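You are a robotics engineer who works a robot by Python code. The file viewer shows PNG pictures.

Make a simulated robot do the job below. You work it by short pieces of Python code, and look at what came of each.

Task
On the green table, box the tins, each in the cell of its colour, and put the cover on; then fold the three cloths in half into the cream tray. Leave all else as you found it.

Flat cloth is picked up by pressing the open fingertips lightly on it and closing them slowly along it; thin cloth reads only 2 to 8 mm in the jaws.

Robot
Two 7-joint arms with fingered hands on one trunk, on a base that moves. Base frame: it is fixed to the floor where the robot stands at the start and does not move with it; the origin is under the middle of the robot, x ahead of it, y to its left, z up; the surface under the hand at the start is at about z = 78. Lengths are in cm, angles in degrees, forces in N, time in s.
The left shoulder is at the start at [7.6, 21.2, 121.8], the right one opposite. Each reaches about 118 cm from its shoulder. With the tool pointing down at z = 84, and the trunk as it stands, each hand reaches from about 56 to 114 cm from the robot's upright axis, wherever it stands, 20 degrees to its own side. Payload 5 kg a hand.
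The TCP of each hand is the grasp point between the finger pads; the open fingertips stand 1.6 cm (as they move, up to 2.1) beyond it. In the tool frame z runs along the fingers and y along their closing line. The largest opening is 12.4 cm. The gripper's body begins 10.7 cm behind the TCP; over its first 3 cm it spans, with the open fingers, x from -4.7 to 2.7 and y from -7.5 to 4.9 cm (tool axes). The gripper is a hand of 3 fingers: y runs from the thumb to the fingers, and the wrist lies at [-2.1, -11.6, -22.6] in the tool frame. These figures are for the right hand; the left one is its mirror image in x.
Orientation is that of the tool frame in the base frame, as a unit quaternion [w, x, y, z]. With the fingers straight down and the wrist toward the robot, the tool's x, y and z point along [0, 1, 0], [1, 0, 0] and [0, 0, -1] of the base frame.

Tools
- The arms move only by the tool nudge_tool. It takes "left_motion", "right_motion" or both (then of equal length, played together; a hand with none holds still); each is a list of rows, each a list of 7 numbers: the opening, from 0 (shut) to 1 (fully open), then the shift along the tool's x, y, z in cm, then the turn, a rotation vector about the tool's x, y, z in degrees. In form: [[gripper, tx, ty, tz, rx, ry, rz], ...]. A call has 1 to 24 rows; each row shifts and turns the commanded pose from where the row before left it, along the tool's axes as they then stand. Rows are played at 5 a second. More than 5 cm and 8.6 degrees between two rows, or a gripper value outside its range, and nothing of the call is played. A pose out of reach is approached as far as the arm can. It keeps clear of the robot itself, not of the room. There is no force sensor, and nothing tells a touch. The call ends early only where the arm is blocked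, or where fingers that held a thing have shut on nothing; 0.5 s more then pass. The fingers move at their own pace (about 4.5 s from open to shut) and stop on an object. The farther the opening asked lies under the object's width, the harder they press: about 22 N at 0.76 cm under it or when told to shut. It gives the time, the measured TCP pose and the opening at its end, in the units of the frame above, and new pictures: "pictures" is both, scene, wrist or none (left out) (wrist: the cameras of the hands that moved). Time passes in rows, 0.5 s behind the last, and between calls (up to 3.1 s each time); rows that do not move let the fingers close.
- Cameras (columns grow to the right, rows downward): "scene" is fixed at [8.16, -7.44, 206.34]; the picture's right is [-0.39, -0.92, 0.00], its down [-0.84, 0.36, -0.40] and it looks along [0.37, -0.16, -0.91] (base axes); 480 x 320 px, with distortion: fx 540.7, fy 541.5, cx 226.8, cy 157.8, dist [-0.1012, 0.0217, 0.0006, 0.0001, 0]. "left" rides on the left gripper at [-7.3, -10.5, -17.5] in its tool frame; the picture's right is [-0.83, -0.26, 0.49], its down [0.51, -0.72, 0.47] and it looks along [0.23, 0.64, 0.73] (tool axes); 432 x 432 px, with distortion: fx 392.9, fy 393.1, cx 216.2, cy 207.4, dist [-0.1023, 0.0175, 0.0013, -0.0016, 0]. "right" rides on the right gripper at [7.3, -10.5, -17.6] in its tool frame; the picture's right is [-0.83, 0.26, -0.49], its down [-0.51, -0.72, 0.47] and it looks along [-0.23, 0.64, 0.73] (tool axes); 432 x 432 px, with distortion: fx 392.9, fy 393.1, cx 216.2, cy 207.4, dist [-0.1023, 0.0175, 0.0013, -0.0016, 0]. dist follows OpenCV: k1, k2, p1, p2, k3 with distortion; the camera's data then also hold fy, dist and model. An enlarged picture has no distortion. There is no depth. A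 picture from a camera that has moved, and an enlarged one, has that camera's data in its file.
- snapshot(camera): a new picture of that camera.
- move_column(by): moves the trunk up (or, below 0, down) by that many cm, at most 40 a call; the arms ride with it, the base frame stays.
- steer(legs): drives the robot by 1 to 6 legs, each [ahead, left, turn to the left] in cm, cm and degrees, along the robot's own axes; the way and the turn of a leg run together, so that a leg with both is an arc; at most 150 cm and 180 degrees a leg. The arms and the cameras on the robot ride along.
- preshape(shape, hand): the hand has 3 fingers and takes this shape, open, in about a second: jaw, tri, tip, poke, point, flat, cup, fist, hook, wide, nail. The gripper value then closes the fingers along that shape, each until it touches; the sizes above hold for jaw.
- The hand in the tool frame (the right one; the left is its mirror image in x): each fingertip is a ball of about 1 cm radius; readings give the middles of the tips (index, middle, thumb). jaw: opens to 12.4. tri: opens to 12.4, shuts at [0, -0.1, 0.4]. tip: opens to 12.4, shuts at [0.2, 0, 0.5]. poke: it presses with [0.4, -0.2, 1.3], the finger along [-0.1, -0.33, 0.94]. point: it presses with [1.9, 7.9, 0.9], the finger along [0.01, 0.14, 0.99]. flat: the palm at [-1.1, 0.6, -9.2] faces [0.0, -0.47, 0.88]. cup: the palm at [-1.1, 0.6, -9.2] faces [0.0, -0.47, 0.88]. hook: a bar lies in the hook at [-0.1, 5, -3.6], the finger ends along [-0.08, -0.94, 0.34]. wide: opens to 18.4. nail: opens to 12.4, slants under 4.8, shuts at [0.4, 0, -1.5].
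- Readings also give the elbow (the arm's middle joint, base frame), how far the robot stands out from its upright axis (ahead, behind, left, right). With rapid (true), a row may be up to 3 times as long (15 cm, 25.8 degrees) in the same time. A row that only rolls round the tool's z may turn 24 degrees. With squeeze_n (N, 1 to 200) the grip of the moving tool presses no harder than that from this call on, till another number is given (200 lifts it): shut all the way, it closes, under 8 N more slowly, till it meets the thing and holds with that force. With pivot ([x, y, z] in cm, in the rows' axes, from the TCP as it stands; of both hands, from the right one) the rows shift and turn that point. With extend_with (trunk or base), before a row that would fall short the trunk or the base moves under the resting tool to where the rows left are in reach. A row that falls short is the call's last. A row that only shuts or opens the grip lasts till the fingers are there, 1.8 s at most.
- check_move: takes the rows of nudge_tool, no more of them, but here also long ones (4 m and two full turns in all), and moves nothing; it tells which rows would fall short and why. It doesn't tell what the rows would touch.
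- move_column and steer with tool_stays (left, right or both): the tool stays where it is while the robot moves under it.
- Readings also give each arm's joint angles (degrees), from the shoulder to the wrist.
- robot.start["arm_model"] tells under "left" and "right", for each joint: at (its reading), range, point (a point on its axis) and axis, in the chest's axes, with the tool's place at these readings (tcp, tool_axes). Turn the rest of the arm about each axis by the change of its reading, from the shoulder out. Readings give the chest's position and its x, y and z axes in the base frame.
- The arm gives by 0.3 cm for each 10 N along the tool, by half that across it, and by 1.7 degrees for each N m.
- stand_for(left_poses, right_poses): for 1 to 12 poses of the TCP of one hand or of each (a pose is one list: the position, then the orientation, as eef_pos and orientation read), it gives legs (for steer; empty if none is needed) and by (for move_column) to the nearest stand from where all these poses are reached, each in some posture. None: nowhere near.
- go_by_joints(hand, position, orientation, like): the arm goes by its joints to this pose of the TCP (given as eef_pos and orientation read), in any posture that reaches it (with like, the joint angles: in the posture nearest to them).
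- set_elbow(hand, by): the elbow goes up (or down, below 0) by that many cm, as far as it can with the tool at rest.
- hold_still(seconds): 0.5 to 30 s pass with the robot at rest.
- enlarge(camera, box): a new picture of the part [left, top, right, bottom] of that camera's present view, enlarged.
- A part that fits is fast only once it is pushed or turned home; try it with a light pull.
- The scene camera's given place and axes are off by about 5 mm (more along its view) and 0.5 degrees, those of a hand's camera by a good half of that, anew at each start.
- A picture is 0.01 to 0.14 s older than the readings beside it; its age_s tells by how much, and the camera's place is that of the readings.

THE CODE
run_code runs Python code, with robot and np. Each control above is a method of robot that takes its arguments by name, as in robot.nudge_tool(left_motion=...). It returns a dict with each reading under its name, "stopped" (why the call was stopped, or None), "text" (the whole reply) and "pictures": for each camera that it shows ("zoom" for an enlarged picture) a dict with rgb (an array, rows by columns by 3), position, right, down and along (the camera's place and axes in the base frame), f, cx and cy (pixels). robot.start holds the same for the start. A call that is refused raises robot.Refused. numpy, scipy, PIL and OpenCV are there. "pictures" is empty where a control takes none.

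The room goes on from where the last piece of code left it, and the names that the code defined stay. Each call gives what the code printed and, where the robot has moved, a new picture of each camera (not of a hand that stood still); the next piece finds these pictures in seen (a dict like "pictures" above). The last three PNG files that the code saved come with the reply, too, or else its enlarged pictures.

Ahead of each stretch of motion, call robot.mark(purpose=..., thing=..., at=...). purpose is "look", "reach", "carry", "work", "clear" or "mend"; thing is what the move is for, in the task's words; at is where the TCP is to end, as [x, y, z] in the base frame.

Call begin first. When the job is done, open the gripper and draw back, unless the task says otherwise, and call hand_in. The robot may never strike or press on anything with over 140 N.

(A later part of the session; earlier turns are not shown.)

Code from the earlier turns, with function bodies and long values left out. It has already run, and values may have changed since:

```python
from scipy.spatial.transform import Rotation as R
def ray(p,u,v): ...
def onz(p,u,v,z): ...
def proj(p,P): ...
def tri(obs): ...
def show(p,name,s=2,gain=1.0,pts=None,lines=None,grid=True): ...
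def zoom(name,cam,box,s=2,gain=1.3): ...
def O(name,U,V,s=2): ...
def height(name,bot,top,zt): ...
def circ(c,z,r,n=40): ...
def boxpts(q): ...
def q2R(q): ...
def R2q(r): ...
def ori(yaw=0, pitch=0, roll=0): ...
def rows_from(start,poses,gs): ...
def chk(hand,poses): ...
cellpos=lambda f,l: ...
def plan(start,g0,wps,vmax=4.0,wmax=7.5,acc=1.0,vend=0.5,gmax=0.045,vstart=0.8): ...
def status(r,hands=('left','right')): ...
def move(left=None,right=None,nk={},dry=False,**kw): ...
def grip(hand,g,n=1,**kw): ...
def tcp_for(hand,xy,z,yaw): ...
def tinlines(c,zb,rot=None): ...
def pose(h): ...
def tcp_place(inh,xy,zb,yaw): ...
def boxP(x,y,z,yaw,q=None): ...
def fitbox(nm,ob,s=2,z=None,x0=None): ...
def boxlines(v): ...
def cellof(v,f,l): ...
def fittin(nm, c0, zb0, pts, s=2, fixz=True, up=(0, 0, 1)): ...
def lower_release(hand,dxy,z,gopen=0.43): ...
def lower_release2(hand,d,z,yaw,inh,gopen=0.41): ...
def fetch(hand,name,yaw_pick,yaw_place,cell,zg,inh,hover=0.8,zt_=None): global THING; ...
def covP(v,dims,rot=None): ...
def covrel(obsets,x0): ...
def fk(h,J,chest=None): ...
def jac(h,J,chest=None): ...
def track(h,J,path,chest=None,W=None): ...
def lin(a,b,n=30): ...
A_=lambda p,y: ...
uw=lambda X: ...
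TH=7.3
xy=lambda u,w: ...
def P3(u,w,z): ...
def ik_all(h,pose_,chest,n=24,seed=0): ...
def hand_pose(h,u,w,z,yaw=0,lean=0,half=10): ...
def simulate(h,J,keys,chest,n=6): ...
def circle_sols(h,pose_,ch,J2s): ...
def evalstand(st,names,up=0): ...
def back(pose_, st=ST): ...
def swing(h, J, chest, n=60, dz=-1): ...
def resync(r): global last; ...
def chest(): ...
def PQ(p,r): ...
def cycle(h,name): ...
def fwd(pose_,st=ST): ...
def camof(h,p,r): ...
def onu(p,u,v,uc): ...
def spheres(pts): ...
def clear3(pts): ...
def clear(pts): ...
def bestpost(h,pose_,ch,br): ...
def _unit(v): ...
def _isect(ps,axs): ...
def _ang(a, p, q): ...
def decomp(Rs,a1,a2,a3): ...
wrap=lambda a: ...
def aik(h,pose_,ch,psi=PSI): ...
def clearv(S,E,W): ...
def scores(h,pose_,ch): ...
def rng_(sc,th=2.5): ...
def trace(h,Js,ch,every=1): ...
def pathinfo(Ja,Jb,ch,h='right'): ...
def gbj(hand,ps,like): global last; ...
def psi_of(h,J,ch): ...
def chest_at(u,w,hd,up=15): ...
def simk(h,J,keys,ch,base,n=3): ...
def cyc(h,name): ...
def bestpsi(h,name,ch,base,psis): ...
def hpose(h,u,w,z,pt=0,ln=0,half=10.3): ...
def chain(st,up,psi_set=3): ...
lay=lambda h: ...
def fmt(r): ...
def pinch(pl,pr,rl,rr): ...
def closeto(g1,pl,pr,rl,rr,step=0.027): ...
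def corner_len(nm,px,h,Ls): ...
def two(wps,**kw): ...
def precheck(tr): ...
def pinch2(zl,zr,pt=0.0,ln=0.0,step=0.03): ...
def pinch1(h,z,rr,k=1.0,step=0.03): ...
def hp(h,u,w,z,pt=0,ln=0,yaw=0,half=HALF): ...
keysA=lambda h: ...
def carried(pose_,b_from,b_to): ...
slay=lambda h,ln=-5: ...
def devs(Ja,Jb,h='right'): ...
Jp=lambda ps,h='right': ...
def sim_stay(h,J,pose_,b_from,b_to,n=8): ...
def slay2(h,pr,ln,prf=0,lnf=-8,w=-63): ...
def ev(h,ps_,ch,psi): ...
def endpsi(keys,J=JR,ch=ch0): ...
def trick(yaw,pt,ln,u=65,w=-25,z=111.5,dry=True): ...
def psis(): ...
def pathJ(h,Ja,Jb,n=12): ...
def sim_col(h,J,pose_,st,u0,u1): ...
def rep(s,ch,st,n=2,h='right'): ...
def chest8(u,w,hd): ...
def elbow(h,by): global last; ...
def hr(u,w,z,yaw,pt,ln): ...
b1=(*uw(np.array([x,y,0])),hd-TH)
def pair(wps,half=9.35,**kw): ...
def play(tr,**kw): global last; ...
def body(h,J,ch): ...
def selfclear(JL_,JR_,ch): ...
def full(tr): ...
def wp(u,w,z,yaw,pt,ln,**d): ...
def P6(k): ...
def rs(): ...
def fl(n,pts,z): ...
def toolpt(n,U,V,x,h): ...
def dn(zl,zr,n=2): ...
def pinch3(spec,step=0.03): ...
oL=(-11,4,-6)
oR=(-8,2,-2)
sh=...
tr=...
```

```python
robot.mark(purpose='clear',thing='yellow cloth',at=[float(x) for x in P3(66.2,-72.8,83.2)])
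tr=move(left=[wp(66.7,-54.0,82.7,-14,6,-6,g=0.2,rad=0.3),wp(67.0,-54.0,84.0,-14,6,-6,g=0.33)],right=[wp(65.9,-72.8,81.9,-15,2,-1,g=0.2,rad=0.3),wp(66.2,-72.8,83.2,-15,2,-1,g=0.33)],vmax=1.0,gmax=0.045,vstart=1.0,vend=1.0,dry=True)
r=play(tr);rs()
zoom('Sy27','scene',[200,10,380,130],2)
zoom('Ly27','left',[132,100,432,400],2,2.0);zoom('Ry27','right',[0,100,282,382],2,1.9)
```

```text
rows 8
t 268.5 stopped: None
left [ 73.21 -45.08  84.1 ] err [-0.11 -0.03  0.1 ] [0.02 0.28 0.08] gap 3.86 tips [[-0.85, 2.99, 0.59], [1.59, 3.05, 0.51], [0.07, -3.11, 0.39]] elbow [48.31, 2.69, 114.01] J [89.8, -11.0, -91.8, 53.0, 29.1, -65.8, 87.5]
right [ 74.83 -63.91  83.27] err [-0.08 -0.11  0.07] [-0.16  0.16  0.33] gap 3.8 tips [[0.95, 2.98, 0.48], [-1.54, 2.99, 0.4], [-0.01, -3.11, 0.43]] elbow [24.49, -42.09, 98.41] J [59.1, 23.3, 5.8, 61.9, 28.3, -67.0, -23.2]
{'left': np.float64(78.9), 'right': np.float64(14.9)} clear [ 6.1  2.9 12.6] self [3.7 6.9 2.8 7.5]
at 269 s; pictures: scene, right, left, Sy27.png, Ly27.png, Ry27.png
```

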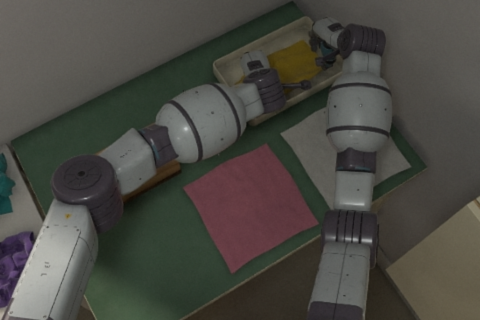

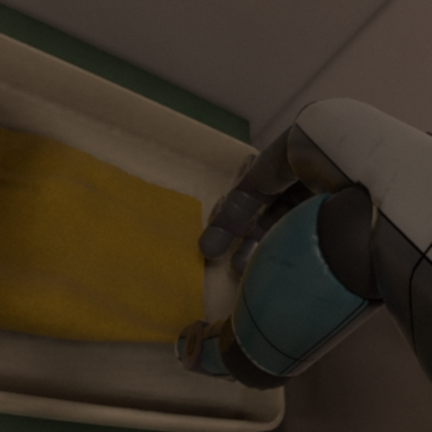

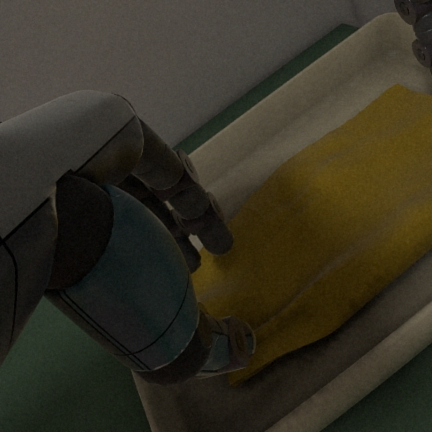

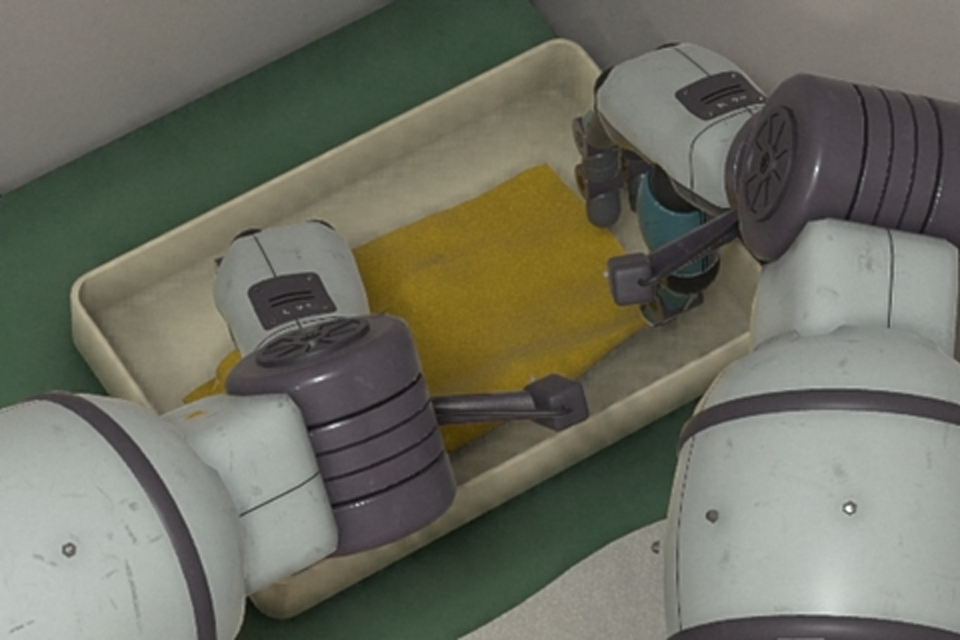

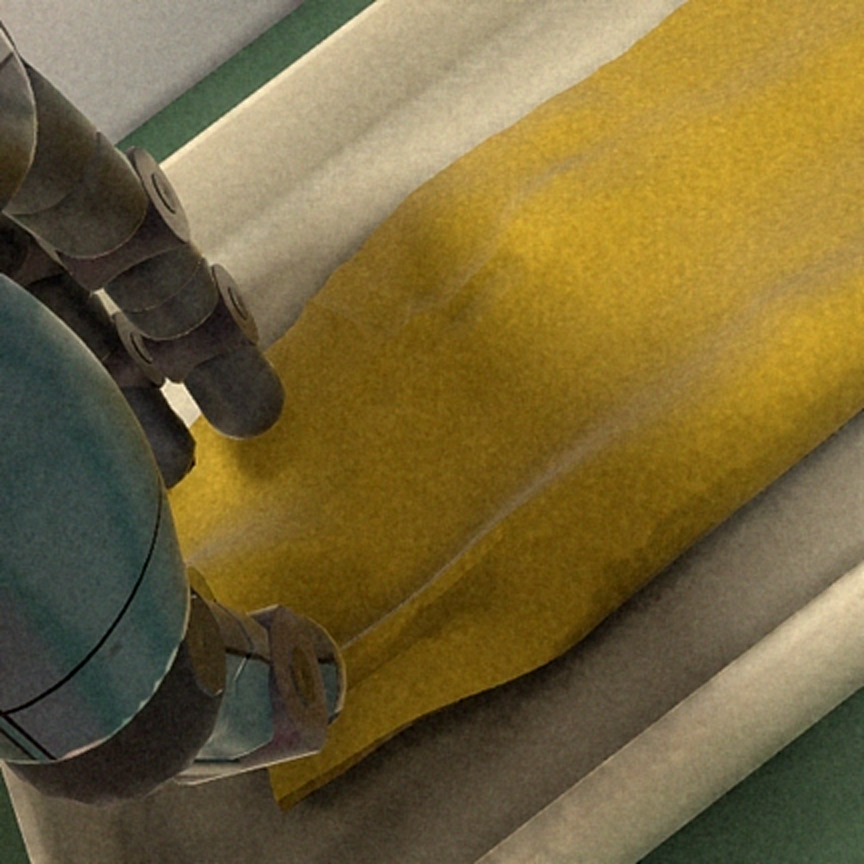

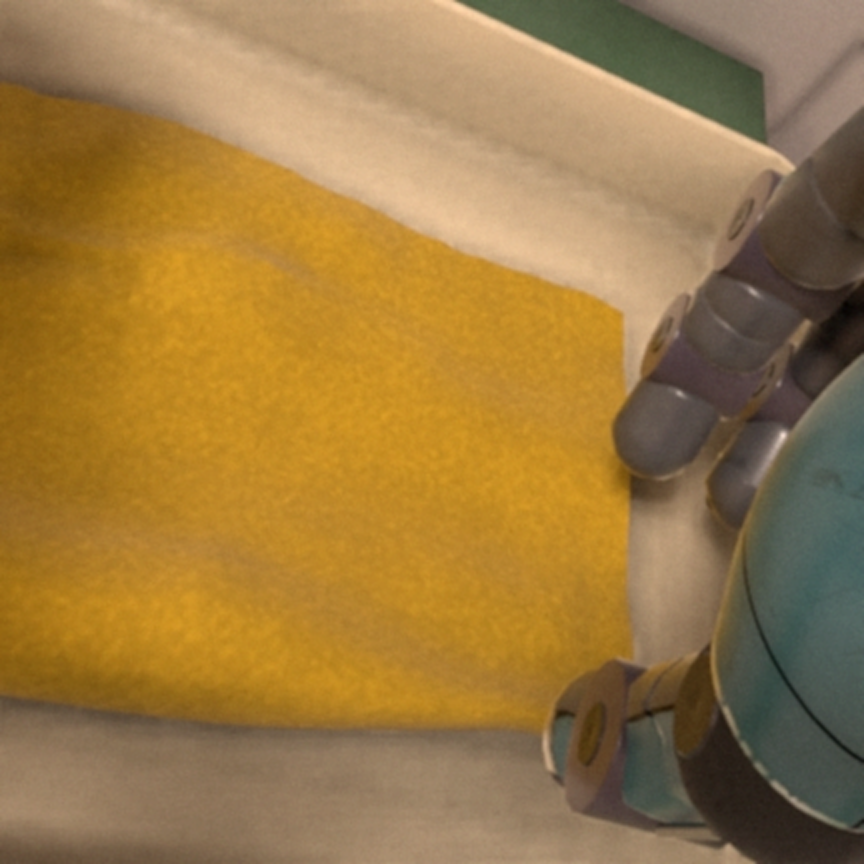

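```python
print('R upper edge',fl('Ry27',[(0,83),(180,122),(400,220),(622,313)],78.6),'step',fl('Ry27',[(100,240),(270,255),(480,370)],78.9),'fold',fl('Ry27',[(0,697),(250,725),(540,731)],79.0),'side',fl('Ry27',[(630,480),(632,650)],78.8))
print('L upper edge',fl('Ly27',[(195,420),(265,350),(420,185),(680,5)],79.3),'step',fl('Ly27',[(400,322),(470,270),(540,180)],79.6),'fold',fl('Ly27',[(283,808),(420,718),(560,657),(860,410)],79.6))
print('S',fl('Sy27',[(184,400),(216,378),(222,360),(238,349),(358,250),(545,163),(447,450),(640,326)],79.0))
zoom('Sy27b','scene',[226,66,256,92],2,1.6)
```

```text
R upper edge [(75.0, -59.0), (75.8, -62.4), (75.4, -67.7), (75.1, -73.9)] step [(71.9, -61.8), (72.9, -65.0), (71.8, -70.2)] fold [(62.9, -63.0), (63.1, -66.9), (64.0, -72.5)] side [(70.3, -74.3), (66.2, -74.6)]
L upper edge [(74.4, -54.1), (75.0, -56.8), (76.6, -63.5), (76.0, -72.7)] step [(72.5, -60.1), (72.5, -62.5), (73.5, -65.7)] fold [(63.9, -51.3), (63.6, -54.7), (62.9, -57.7), (63.1, -65.6)]
S [(73.9, -49.7), (74.2, -51.8), (75.0, -52.6), (75.2, -53.7), (77.3, -62.5), (77.0, -74.3), (64.5, -59.9), (65.7, -72.9)]
at 269 s; pictures: Sy27b.png
```

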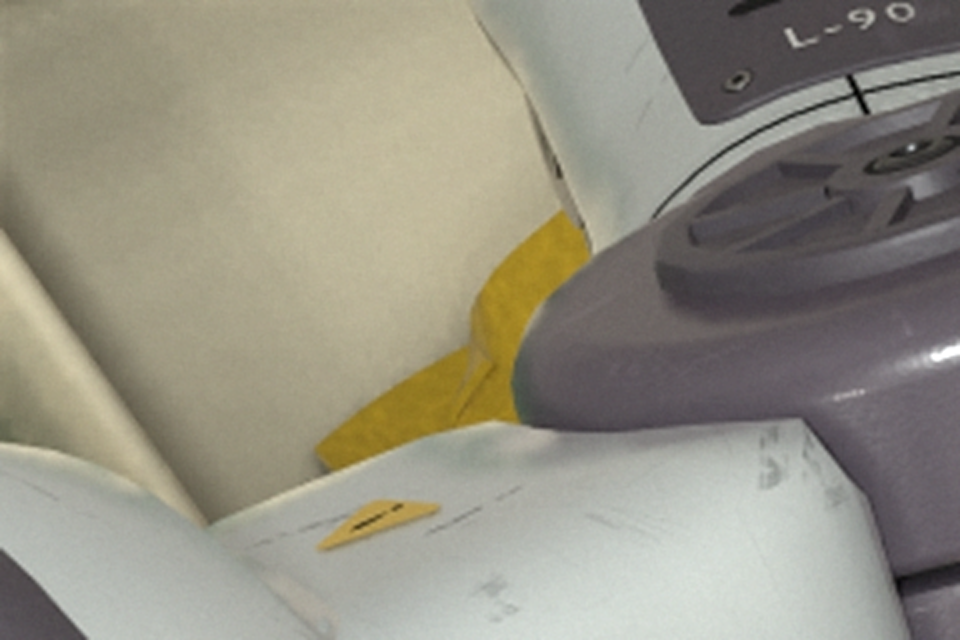

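```python
tr=move(left=[wp(67,-53.5,88,-14,6,-6,rad=2),wp(66,-45,92.5,-10,4,-4)],right=[wp(66.2,-72.3,87.3,-15,2,-1,rad=2),wp(65.3,-64.5,92,-12,2,0)],vmax=2.2,wmax=4.5,acc=0.5,dry=True);full(tr)
robot.mark(purpose='clear',thing='yellow cloth',at=[float(x) for x in tr['right'][0][-1][0]])
r=play(tr);rs()
zoom('Sy28','scene',[225,25,345,105],2,1.5)
zoom('Ly28','left',[232,150,432,350],2,2.1);zoom('Ry28','right',[0,150,282,432],2,1.9)
```

```text
rows 9
left err 0.02 clear [31.3 38.1 22.3] lim [ 75.  13.  55.  52. 131.  33.  81.] end psi 80 elbow [54.  5.] 117.0
right err 0.02 clear [ 6.3  2.8 11.1] lim [111.  45. 141.  61. 136.  34. 150.] end psi 15 elbow [ 18. -43.] 96.0
self (Lcam-Rarm,Rcam-Larm,cams,arms) min [3.7 6.8 2.1 7.6] end [5.3 7.1 2.1 9.8]
every row is in reach

t 270.8 stopped: None
left [ 71.02 -36.24  92.59] err [-0.16  0.01  0.09] [0.04 0.01 0.  ] gap 3.89 tips [[-0.85, 2.99, 0.59], [1.59, 3.05, 0.51], [0.07, -3.11, 0.39]] elbow [53.39, 11.99, 117.59] J [94.8, 1.3, -89.3, 76.5, 33.5, -81.5, 91.4]
right [ 72.88 -55.75  92.15] err [-0.09 -0.07  0.15] [-0.08 -0.11 -0.01] gap 3.83 tips [[0.95, 2.98, 0.48], [-1.54, 2.99, 0.4], [-0.01, -3.11, 0.43]] elbow [23.39, -40.19, 96.31] J [55.8, 21.3, 5.9, 80.8, 27.1, -80.9, -16.2]
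{'left': np.float64(80.2), 'right': np.float64(14.0)} clear [13.4  4.1 10.9] self [5.1 7.1 2.1 9.7]
at 271 s; pictures: scene, right, left, Sy28.png, Ly28.png, Ry28.png
```

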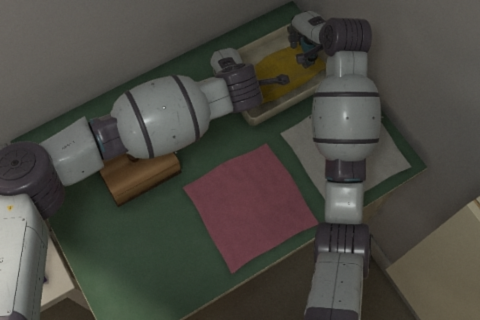

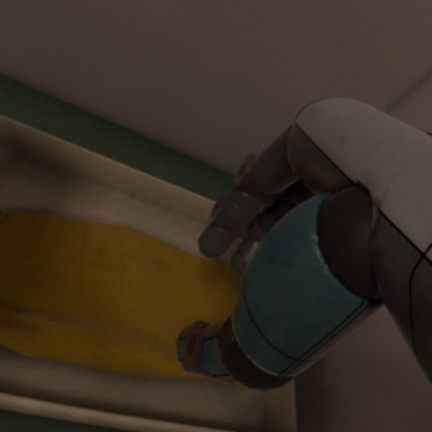

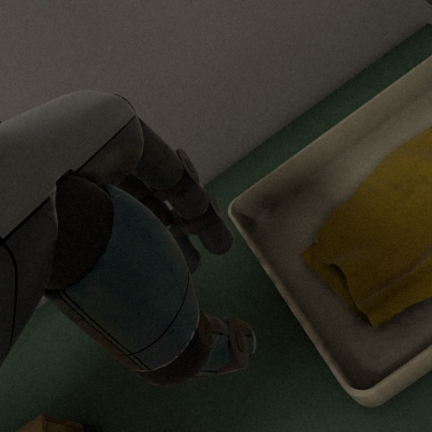

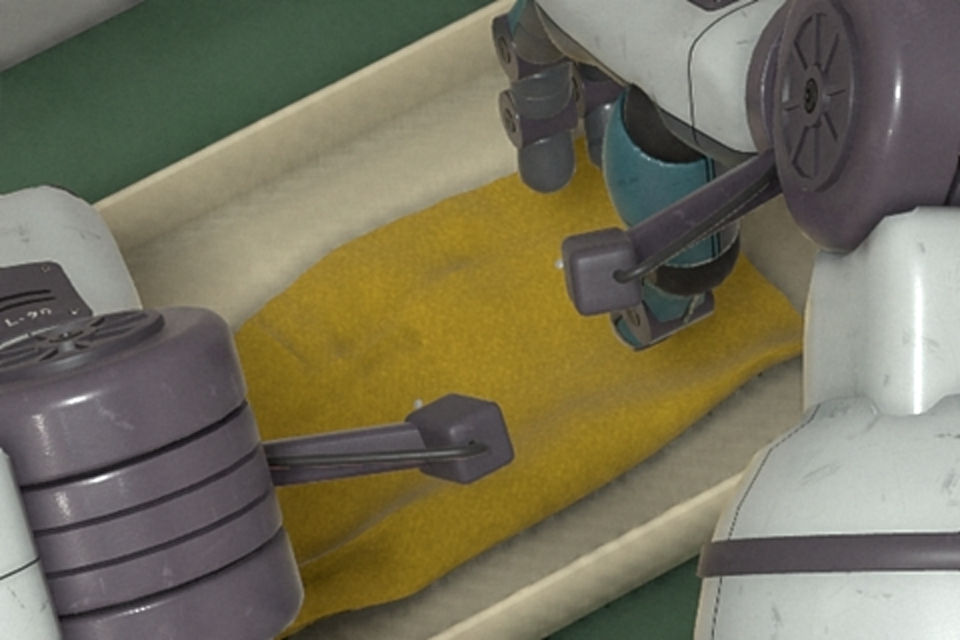

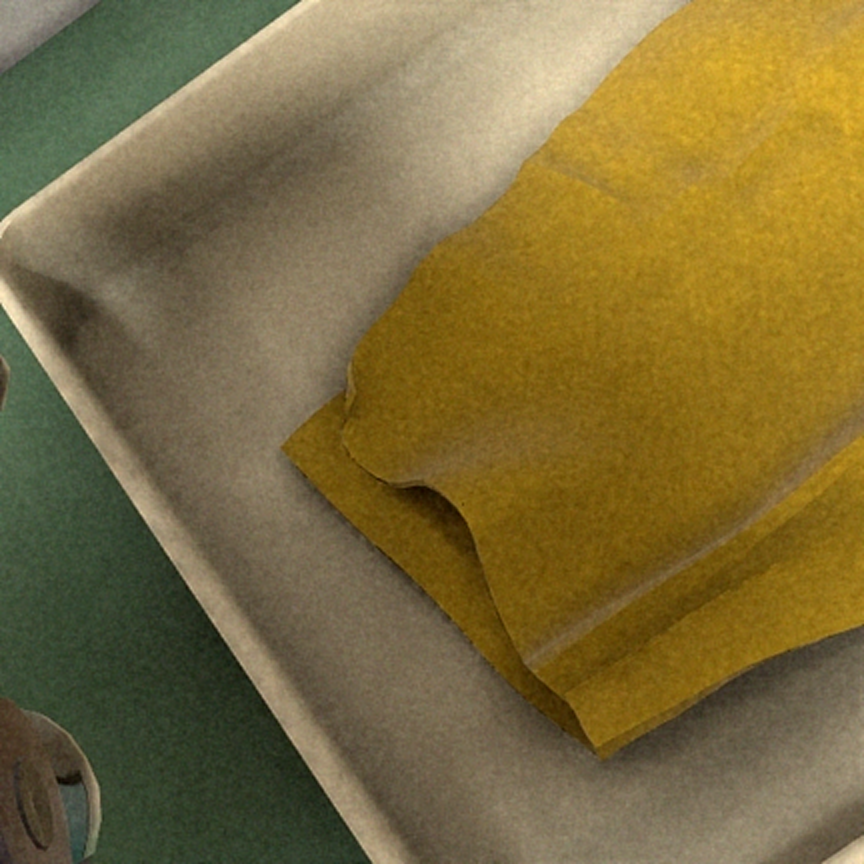

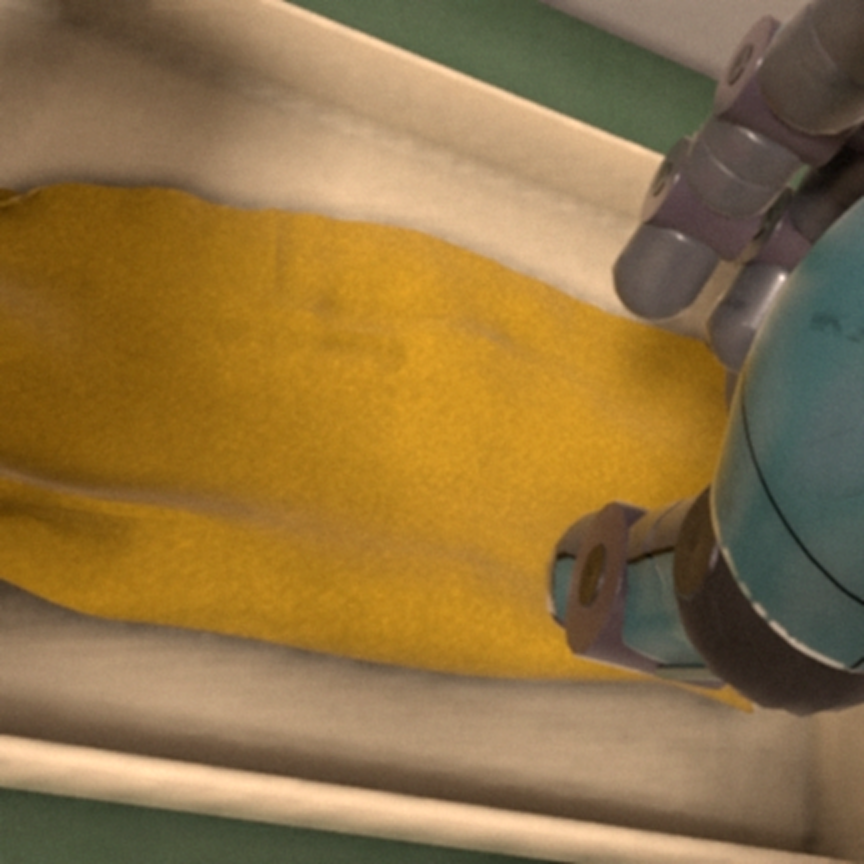

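```python
zoom('Ly28b','left',[290,205,362,277],2,2.3)
print(fl('Ly28',[(281,449),(603,757)],79.0),fl('Ly28',[(345,440),(350,370),(440,243),(530,160),(400,485),(465,520),(527,662)],79.6))
```

```text
[(73.2, -50.4), (64.0, -51.6)] [(72.1, -51.6), (73.4, -52.7), (74.8, -56.0), (75.2, -58.8), (70.4, -51.9), (69.0, -52.4), (65.9, -51.6)]
at 271 s; pictures: Ly28b.png
```

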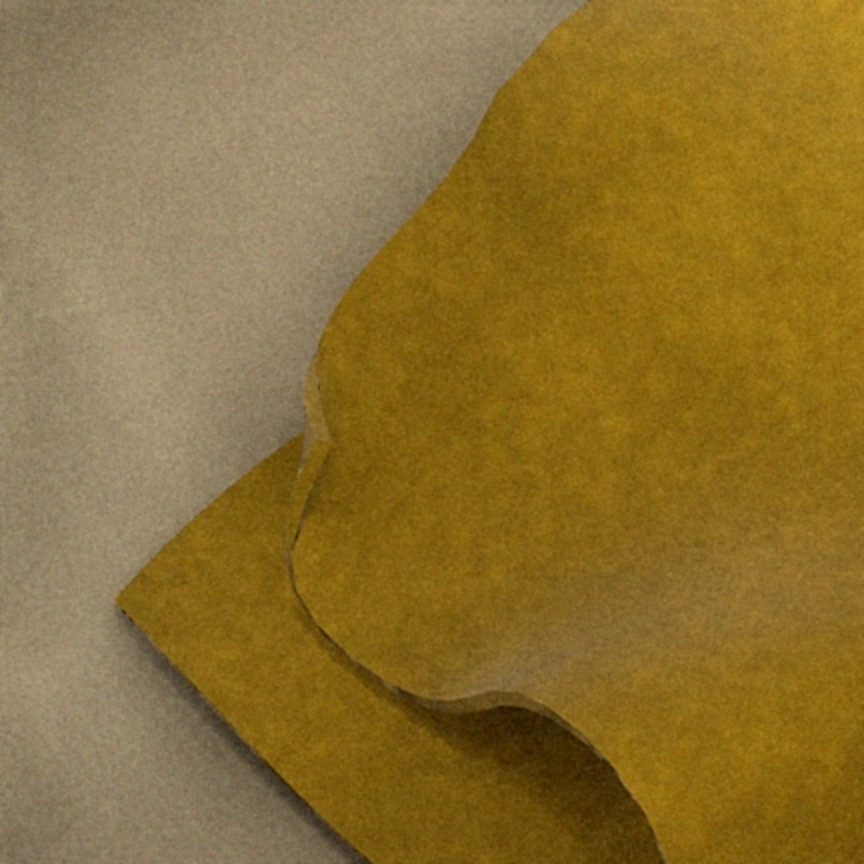

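```python
def pp(h,u,w,z,yaw,pt=0,ln=0,half=9.5,dy=0):
    s=1 if h=='left' else -1;a=np.radians(yaw)
    return (P3(u-s*half*np.sin(a),w+s*half*np.cos(a),z),ori(TH+yaw+dy,pt,ln))
def evalpair(ch,st,u,w,z,yaw,pt=0,psr=(12,25),psl=(30,45,60,75,90),dyl=0,dyr=0):
    out=[]
    for h,pss,dy in (('right',psr,dyr),('left',psl,dyl)):
        for ps in pss:
            e=ev(h,pp(h,u,w,z,yaw,pt,dy=dy),ch,ps)
            if e is None: out.append((h,ps,None));continue
            E=fk(h,e[2],ch)[0][3];rel=R.from_euler('z',-(TH+st[2]),degrees=True).apply(E-P3(st[0],st[1],0))
            out.append((h,ps,e,rel))
    Jr=[o[2][2] for o in out if o[0]=='right' and o[2] is not None]
    for o in out:
        if o[2] is None: print('   ',o[0],o[1],'unreachable');continue
        h,ps,e,rel=o
        print('   ',h,ps,'J',e[2].round(),'minlim',e[0].min().round(),'clr',e[1].round(),'E',rel.round(),('self',np.round(selfclear(e[2],Jr[0],ch))) if h=='left' and Jr else '')
ch=chest();st=b1
for nm,a in dict(pink0=(41,-35.5,79.6,0),pink90=(41,-35.5,79.6,-90),grey0=(41.3,-65,79.6,0),grey90=(41.3,-65,79.6,-90)).items():
    print(nm);evalpair(ch,st,*a)
```

```text
pink0
    right 12 J [ 18.  10.  17. 119.  30. -87. -27.] minlim 25.0 clr [30.  8. 12.] E [  6. -31.  83.] 
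    right 25 J [ 15.  20.  11. 119.  35. -81. -17.] minlim 25.0 clr [30.  6. 13.] E [  5. -39.  86.] 
    left 30 J [  46.    7.  -68.  112.  -12. -113.   81.] minlim 2.0 clr [54. 30.  1.] E [27. 23. 88.] ('self', array([ 5.,  6., -0.,  8.]))
    left 45 J [  57.   10.  -79.  112.    1. -114.   95.] minlim 1.0 clr [54. 30.  6.] E [35. 25. 93.] ('self', array([ 5.,  6., -0.,  8.]))
    left 60 J [  70.   11.  -90.  112.   14. -112.  109.] minlim 3.0 clr [54. 30. 12.] E [41. 26. 99.] ('self', array([ 5.,  6., -0.,  8.]))
    left 75 J [  82.   10. -101.  112.   27. -108.  122.] minlim 7.0 clr [54. 30. 18.] E [ 47.  25. 107.] ('self', array([ 5.,  6., -0.,  8.]))
    left 90 J [  93.    7. -112.  112.   37. -101.  133.] minlim 14.0 clr [54. 30. 19.] E [ 51.  23. 115.] ('self', array([ 5.,  6., -0.,  8.]))
pink90
    right 12 J [   9.   12.  -13.  133.  -30. -113.   71.] minlim 2.0 clr [51. 22. 13.] E [ -1. -31.  84.] 
    right 25 J [  13.   23.  -20.  133.  -21. -118.   83.] minlim -3.0 clr [42. 13. 14.] E [  2. -39.  86.] 
    left 30 J [ 52.   6. -49.  93.  39. -73. -17.] minlim 29.0 clr [54. 45.  4.] E [32. 23. 91.] ('self', array([ 6.,  6., -0., 10.]))
    left 45 J [ 61.  12. -61.  93.  46. -66.  -8.] minlim 35.0 clr [54. 45.  8.] E [37. 28. 95.] ('self', array([ 6.,  6., -0., 12.]))
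    left 60 J [ 71.  16. -74.  93.  52. -57.   0.] minlim 39.0 clr [54. 45. 14.] E [ 42.  31. 101.] ('self', array([ 6.,  6., -0., 12.]))
    left 75 J [ 82.  18. -88.  93.  57. -48.   9.] minlim 41.0 clr [54. 45. 19.] E [ 46.  32. 108.] ('self', array([ 6.,  6., -0., 12.]))
    left 90 J [  92.   17. -102.   93.   60.  -38.   17.] minlim 40.0 clr [54. 45. 19.] E [ 50.  31. 115.] ('self', array([ 6.,  6., -0., 12.]))
grey0
    right 12 J [ 38.  25.  30.  82.  41. -86. -49.] minlim 29.0 clr [ 1. -5. 13.] E [ 21. -43.  91.] 
    right 25 J [ 34.  32.  22.  82.  49. -80. -43.] minlim 35.0 clr [ 1. -7. 14.] E [ 17. -48.  92.] 
    left 30 J [ 61. -27. -68.  59.  -9. -97.  87.] minlim -4.0 clr [24. 12. 13.] E [ 33.  -4. 100.] ('self', array([ 0.,  6., -0.,  2.]))
    left 45 J [ 68. -25. -78.  59.   5. -97.  95.] minlim -2.0 clr [24. 12. 16.] E [ 37.  -3. 103.] ('self', array([ 0.,  6., -0.,  2.]))
    left 60 J [ 76. -24. -88.  59.  19. -96. 102.] minlim -1.0 clr [24. 12. 18.] E [ 40.  -2. 107.] ('self', array([ 0.,  6., -0.,  2.]))
    left 75 J [ 84. -24. -98.  59.  32. -92. 109.] minlim -1.0 clr [24. 12. 19.] E [ 43.  -2. 111.] ('self', array([ 0.,  6., -0.,  2.]))
    left 90 J [  91.  -26. -108.   59.   45.  -88.  115.] minlim -3.0 clr [24. 12. 19.] E [ 44.  -3. 116.] ('self', array([ 0.,  6., -0.,  2.]))
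grey90
    right 12 J [ 22.  12.  22. 113. -17. -94.  44.] minlim 21.0 clr [24.  4. 12.] E [ 10. -33.  84.] 
    right 25 J [ 19.  22.  15. 113.  -9. -96.  55.] minlim 19.0 clr [24.  2. 13.] E [  7. -40.  86.] 
    left 30 J [ 78. -31. -51.  24.  46. -49. -29.] minlim -8.0 clr [24. 30. 19.] E [ 40.  -6. 111.] ('self', array([ 6.,  6., -0.,  9.]))
    left 45 J [ 80. -29. -64.  24.  59. -47. -26.] minlim -6.0 clr [24. 31. 19.] E [ 41.  -6. 112.] ('self', array([ 6.,  6., -0., 10.]))
    left 60 J [ 84. -28. -77.  24.  72. -44. -25.] minlim -5.0 clr [24. 31. 19.] E [ 42.  -5. 113.] ('self', array([ 6.,  6., -0., 10.]))
    left 75 J [ 87. -28. -90.  24.  86. -40. -24.] minlim -5.0 clr [24. 31. 19.] E [ 42.  -5. 114.] ('self', array([ 6.,  6., -0., 10.]))
    left 90 J [  90.  -28. -104.   24.  101.  -37.  -24.] minlim -5.0 clr [24. 32. 19.] E [ 43.  -5. 116.] ('self', array([ 6.,  6., -0., 10.]))
at 271 s; pictures: none, as the robot has not moved
```

```python
p=zoom('Spk','scene',[170,135,330,280],2,1.4)
import cv2
im=p['rgb'].astype(float);m=((im[...,0]>1.35*im[...,1])&(im[...,0]>60)&(im[...,2]>0.95*im[...,1])).astype(np.uint8)
m=cv2.morphologyEx(m,cv2.MORPH_OPEN,np.ones((3,3)));n_,lab,stt,_=cv2.connectedComponentsWithStats(m);m=(lab==1+np.argmax(stt[1:,4])).astype(np.uint8)
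cn=max(cv2.findContours(m,cv2.RETR_EXTERNAL,cv2.CHAIN_APPROX_NONE)[0],key=len)[:,0]
PK=np.array([uw(onz(p,x,y,78.3)) for x,y in cn])
for w in (-24,-26,-28,-35.5,-43,-45,-47):
    s=PK[np.abs(PK[:,1]-w)<0.3][:,0];print(w,s.min().round(2),s.max().round(2),((s.min()+s.max())/2).round(2))
for u in (31,38,42,46,53):
    s=PK[np.abs(PK[:,0]-u)<0.3][:,1];print('u',u,s.min().round(2),s.max().round(2))
oL=(-3,0,0);oR=(-3,0,0)
tr=move(left=[wp(58,-31,92,-6,4,-2,g=0.4,rad=8),wp(41.7,-26.1,85.5,-3,2,0,g=0.5)],right=[wp(57.3,-50.3,91.5,-8,2,0,g=0.4,rad=8),wp(40.9,-45.2,84.8,-2,1,0,g=0.5)],vmax=3.2,wmax=4.5,acc=0.6,dry=True);full(tr)
```

```text
-24 29.64 54.71 42.17
-26 30.0 54.71 42.35
-28 30.23 54.76 42.5
-35.5 30.07 55.34 42.71
-43 30.05 54.57 42.31
-45 29.77 54.5 42.14
-47 29.39 54.57 41.98
u 31 -47.65 -22.92
u 38 -47.96 -23.01
u 42 -48.42 -23.14
u 46 -48.38 -23.45
u 53 -47.92 -23.3
rows 15
left err 0.01 clear [39.2 30.2 21.8] lim [ 75.  25.  49.  28. 131.   4.  55.] end psi 74 elbow [54. 14.] 109.0
right err 0.02 clear [14.3  4.2  9.5] lim [ 84.  41. 133.  20. 130.  25. 156.] end psi 22 elbow [ -7. -32.] 85.0
self (Lcam-Rarm,Rcam-Larm,cams,arms) min [5.3 6.5 0.1 9.8] end [ 5.9  6.6  0.1 11. ]
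every row is in reach
at 271 s; pictures: scene, Spk.png
```

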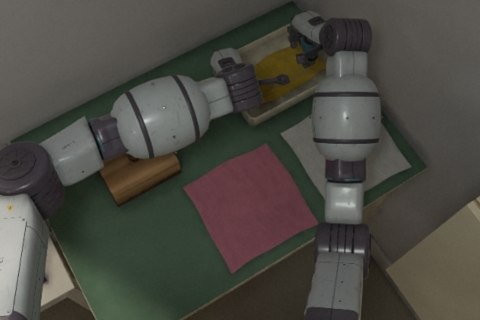

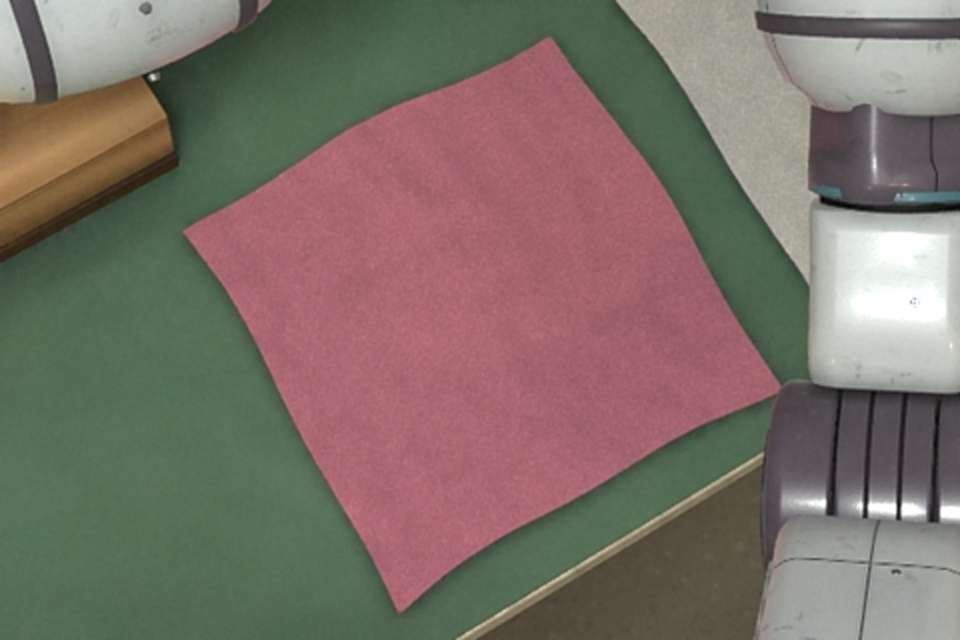

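```python
tr=move(left=[wp(58,-31,92,-6,5,-2,g=0.4,rad=8),wp(41.8,-26.1,84.5,-3,3,0,g=0.5)],right=[wp(57.3,-50.3,91.5,-8,2,0,g=0.4,rad=8),wp(41.0,-45.3,83.8,-2,1,0,g=0.5)],vmax=3.2,wmax=4.5,acc=0.6,dry=True)
robot.mark(purpose='reach',thing='pink cloth',at=[float(x) for x in tr['right'][0][-1][0]])
r=play(tr);rs()
zoom('Lp1','left',[0,0,432,432],2,1.8);zoom('Rp1','right',[0,0,432,432],2,1.7);zoom('Sp1','scene',[200,10,380,130],2)
```

```text
rows 15
t 274.1 stopped: None
left [ 44.6  -20.62  84.77] err [-0.18 -0.04  0.27] [-0.12 -0.09  0.24] gap 5.97 tips [[-0.89, 3.99, 0.52], [1.51, 4.04, 0.55], [-0.01, -4.05, 0.4]] elbow [51.31, 20.31, 108.2] J [83.3, 10.4, -98.5, 115.7, 25.4, -111.6, 117.9]
right [ 46.17 -39.88  83.97] err [-0.25 -0.16  0.17] [ 0.03  0.11 -0.03] gap 6.06 tips [[0.87, 4.01, 0.52], [-1.61, 3.97, 0.48], [-0.01, -4.15, 0.38]] elbow [-3.11, -32.51, 85.4] J [17.4, 18.7, 13.7, 123.2, 34.3, -86.3, -15.9]
{'left': np.float64(74.4), 'right': np.float64(21.7)} clear [30.3  5.7 15.7] self [ 6.   6.8  0.4 10.8]
at 274 s; pictures: scene, right, left, Lp1.png, Rp1.png, Sp1.png
```

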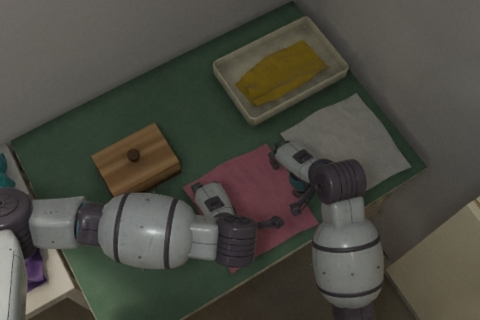

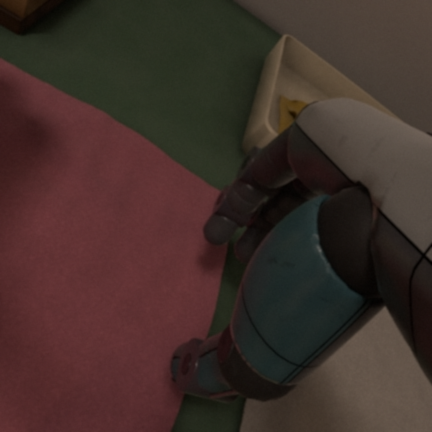

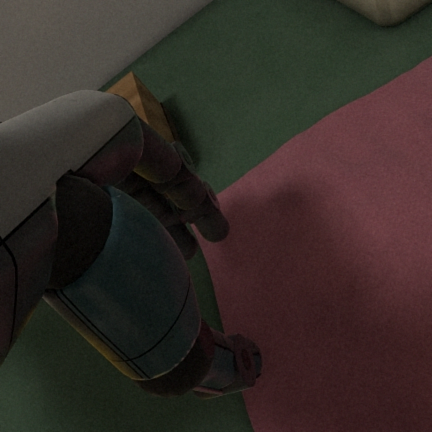

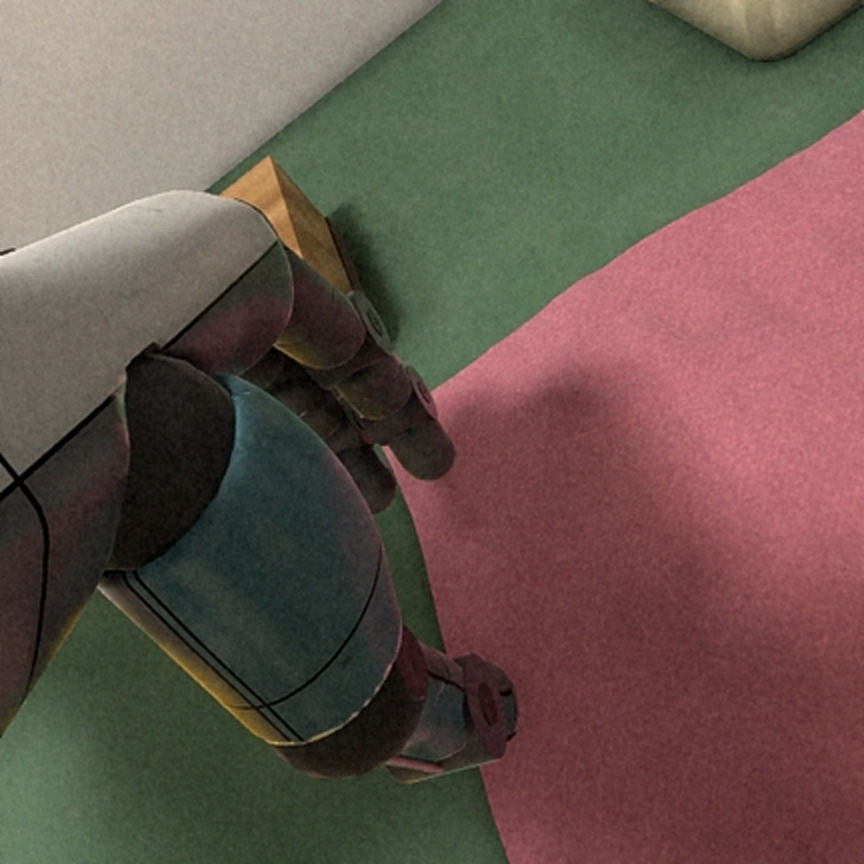

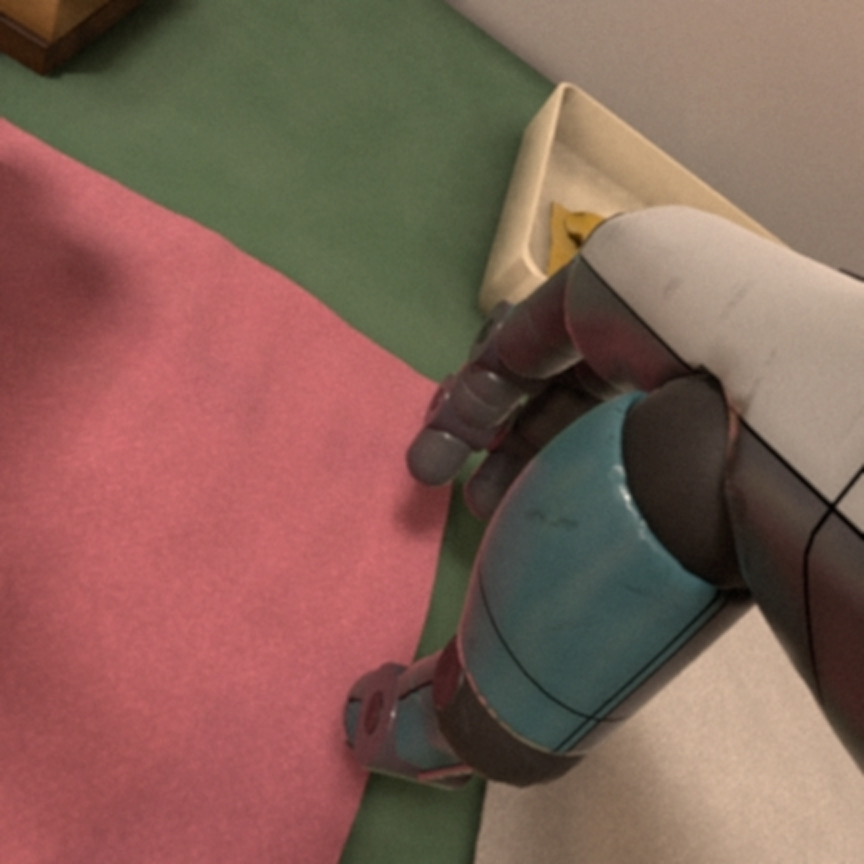

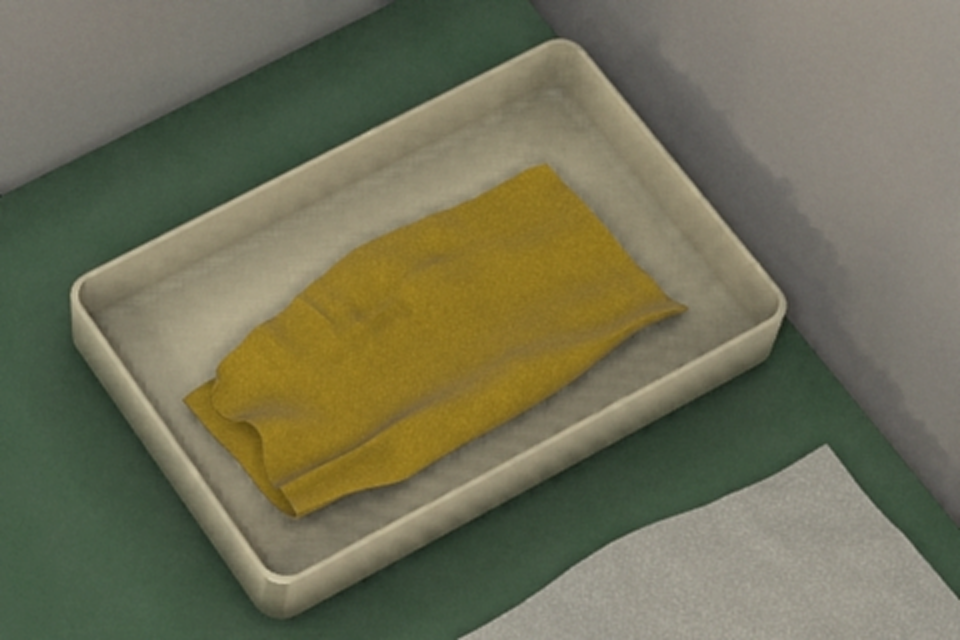

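```python
print('L far',fl('Lp1',[(432,391),(500,340),(580,278),(700,207),(860,112)],78.6),'side',fl('Lp1',[(392,455),(420,550),(445,645),(482,770),(508,860)],78.6))
print('R far',fl('Rp1',[(438,385),(350,325),(220,235),(100,172),(0,118)],77.9),'side',fl('Rp1',[(450,490),(436,580),(412,662),(366,775),(340,860)],77.9))
for w in (-24.5,-27,-30.5,-35,-41,-44.5,-47): 
    s=PK[np.abs(PK[:,1]-w)<0.3][:,0];print(w,s.max().round(1),end='; ')
print()
print('tray NL bottom corner: L',fl('Lp1',[(765,60)],78.4),'R',fl('Rp1',[(485,315)],77.7),'box corner R',fl('Rp1',[(45,76)],77.7),'S',fl('Spk',[(178,166)],78.0))
```

```text
L far [(54.1, -26.7), (54.4, -30.6), (54.9, -35.1), (54.4, -40.8), (53.8, -47.7)] side [(52.0, -23.9), (46.8, -23.7), (42.6, -23.5), (38.1, -23.3), (35.4, -23.2)]
R far [(53.0, -45.9), (53.4, -41.1), (54.1, -34.5), (53.6, -29.3), (53.4, -25.4)] side [(48.0, -47.8), (43.9, -48.2), (40.5, -48.1), (36.5, -47.5), (34.0, -47.4)]
-24.5 54.7; -27 54.7; -30.5 55.0; -35 55.4; -41 54.9; -44.5 54.5; -47 54.6; 
tray NL bottom corner: L [(60.5, -47.8)] R [(59.3, -47.3)] box corner R [(57.1, -25.0)] S [(58.5, -24.8)]
at 274 s; pictures: none, as the robot has not moved
```

```python
robot.mark(purpose='reach',thing='pink cloth',at=[float(x) for x in P3(41.1,-45.3,79.4)])
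r=move(left=[wp(41.95,-26.2,80.15,-2,0,0)],right=[wp(41.15,-45.3,79.45,-1,0,0)],vmax=1.2,acc=0.25,vend=0.2)
zoom('Lp2','left',[170,190,350,400],2,1.9);zoom('Rp2','right',[110,190,290,400],2,1.7)
```

```text
rows 6
t 275.6 stopped: None
left [ 44.72 -20.71  80.34] err [-0.22 -0.05  0.19] [-0.1   0.4   0.13] gap 5.97 tips [[-0.89, 3.99, 0.52], [1.51, 4.04, 0.55], [-0.01, -4.05, 0.4]] elbow [50.3, 21.0, 106.28] J [80.8, 11.0, -99.1, 112.0, 25.5, -107.1, 117.9]
right [ 46.38 -39.81  79.63] err [-0.19 -0.11  0.18] [-0.16 -0.01  0.19] gap 6.06 tips [[0.87, 4.01, 0.52], [-1.61, 3.97, 0.48], [-0.01, -4.15, 0.38]] elbow [-4.2, -31.78, 85.21] J [15.8, 18.3, 12.3, 119.5, 33.6, -81.9, -18.6]
at 276 s; pictures: scene, right, left, Lp2.png, Rp2.png
```

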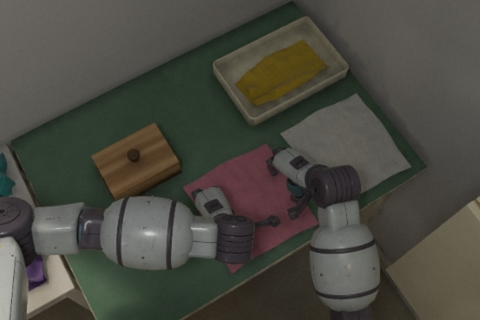

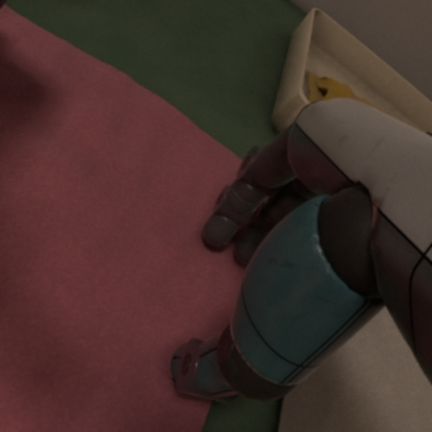

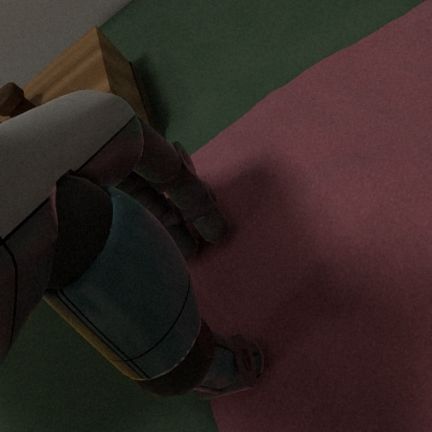

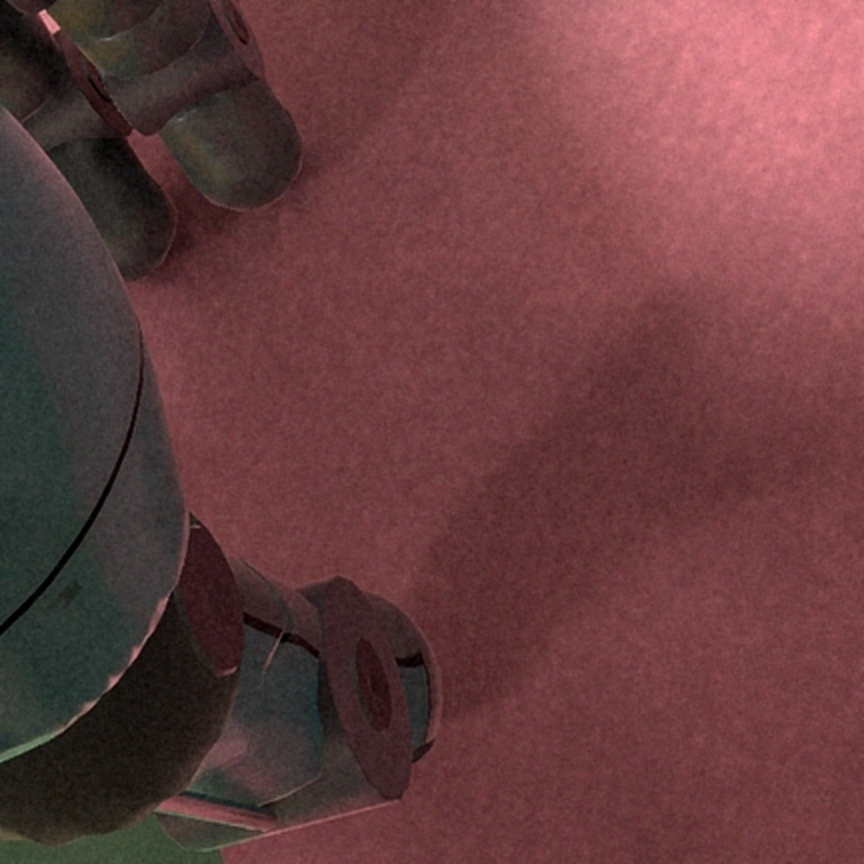

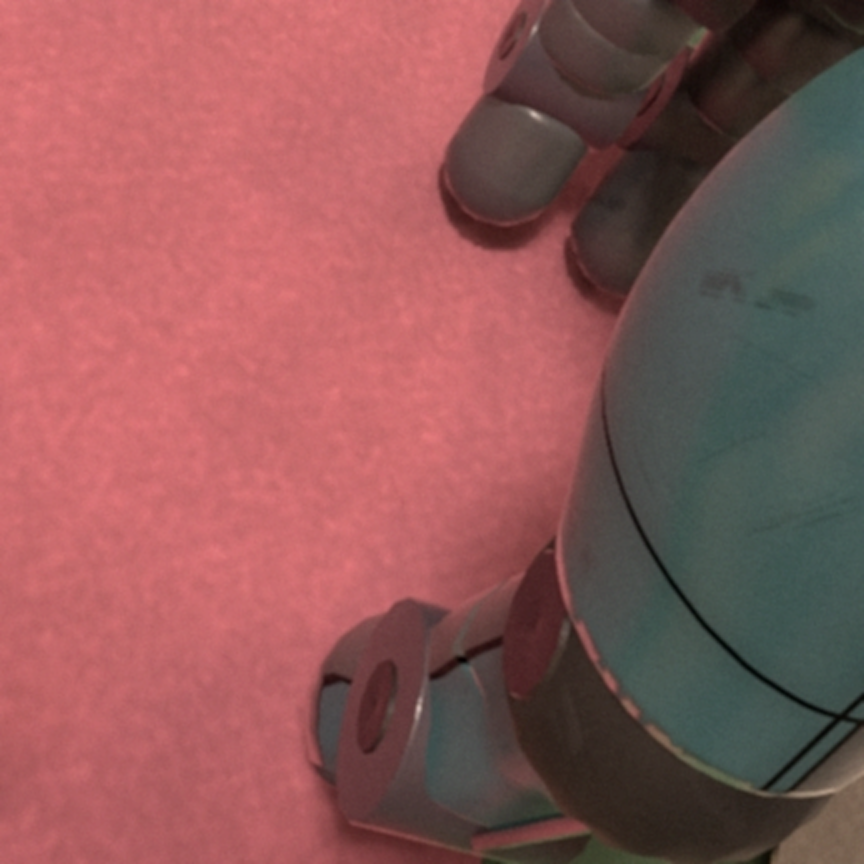

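```python
r=dn(79.8,79.05)
```

```text
t 276.3 stopped: None
left [ 44.72 -20.71  80.04] err [-0.22 -0.05  0.24] [-0.01  0.32  0.13] gap 6.0 tips [[-0.89, 3.99, 0.52], [1.51, 4.04, 0.55], [-0.01, -4.05, 0.4]] elbow [50.19, 21.08, 106.09] J [80.6, 11.0, -99.2, 111.7, 25.2, -106.9, 117.9]
right [ 46.36 -39.83  79.26] err [-0.21 -0.13  0.21] [-0.08 -0.09  0.19] gap 6.06 tips [[0.87, 4.01, 0.52], [-1.61, 3.97, 0.48], [-0.01, -4.15, 0.38]] elbow [-4.39, -31.7, 85.1] J [15.6, 18.2, 12.3, 119.2, 33.6, -81.4, -18.8]
at 276 s; pictures: scene, right
```

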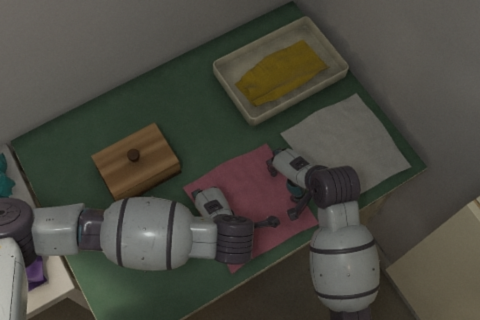

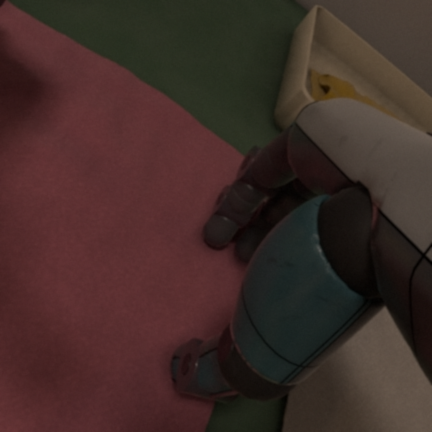

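```python
r=dn(79.55,78.8,1)
```

```text
t 277.0 stopped: None
left [ 44.65 -20.69  79.94] err [-0.29 -0.03  0.39] [-0.08  0.08  0.13] gap 6.15 tips [[-0.89, 3.99, 0.52], [1.51, 4.06, 0.36], [-0.01, -4.05, 0.4]] elbow [50.31, 20.9, 106.41] J [80.8, 10.8, -99.9, 111.5, 25.3, -106.5, 118.3]
right [ 46.42 -39.85  79.21] err [-0.15 -0.15  0.41] [-0.09  0.24  0.19] gap 6.12 tips [[0.87, 4.01, 0.52], [-1.59, 4.03, 0.5], [-0.01, -4.15, 0.38]] elbow [-4.19, -31.82, 85.31] J [15.7, 18.3, 12.1, 118.8, 33.4, -81.4, -18.8]
at 277 s; pictures: scene
```

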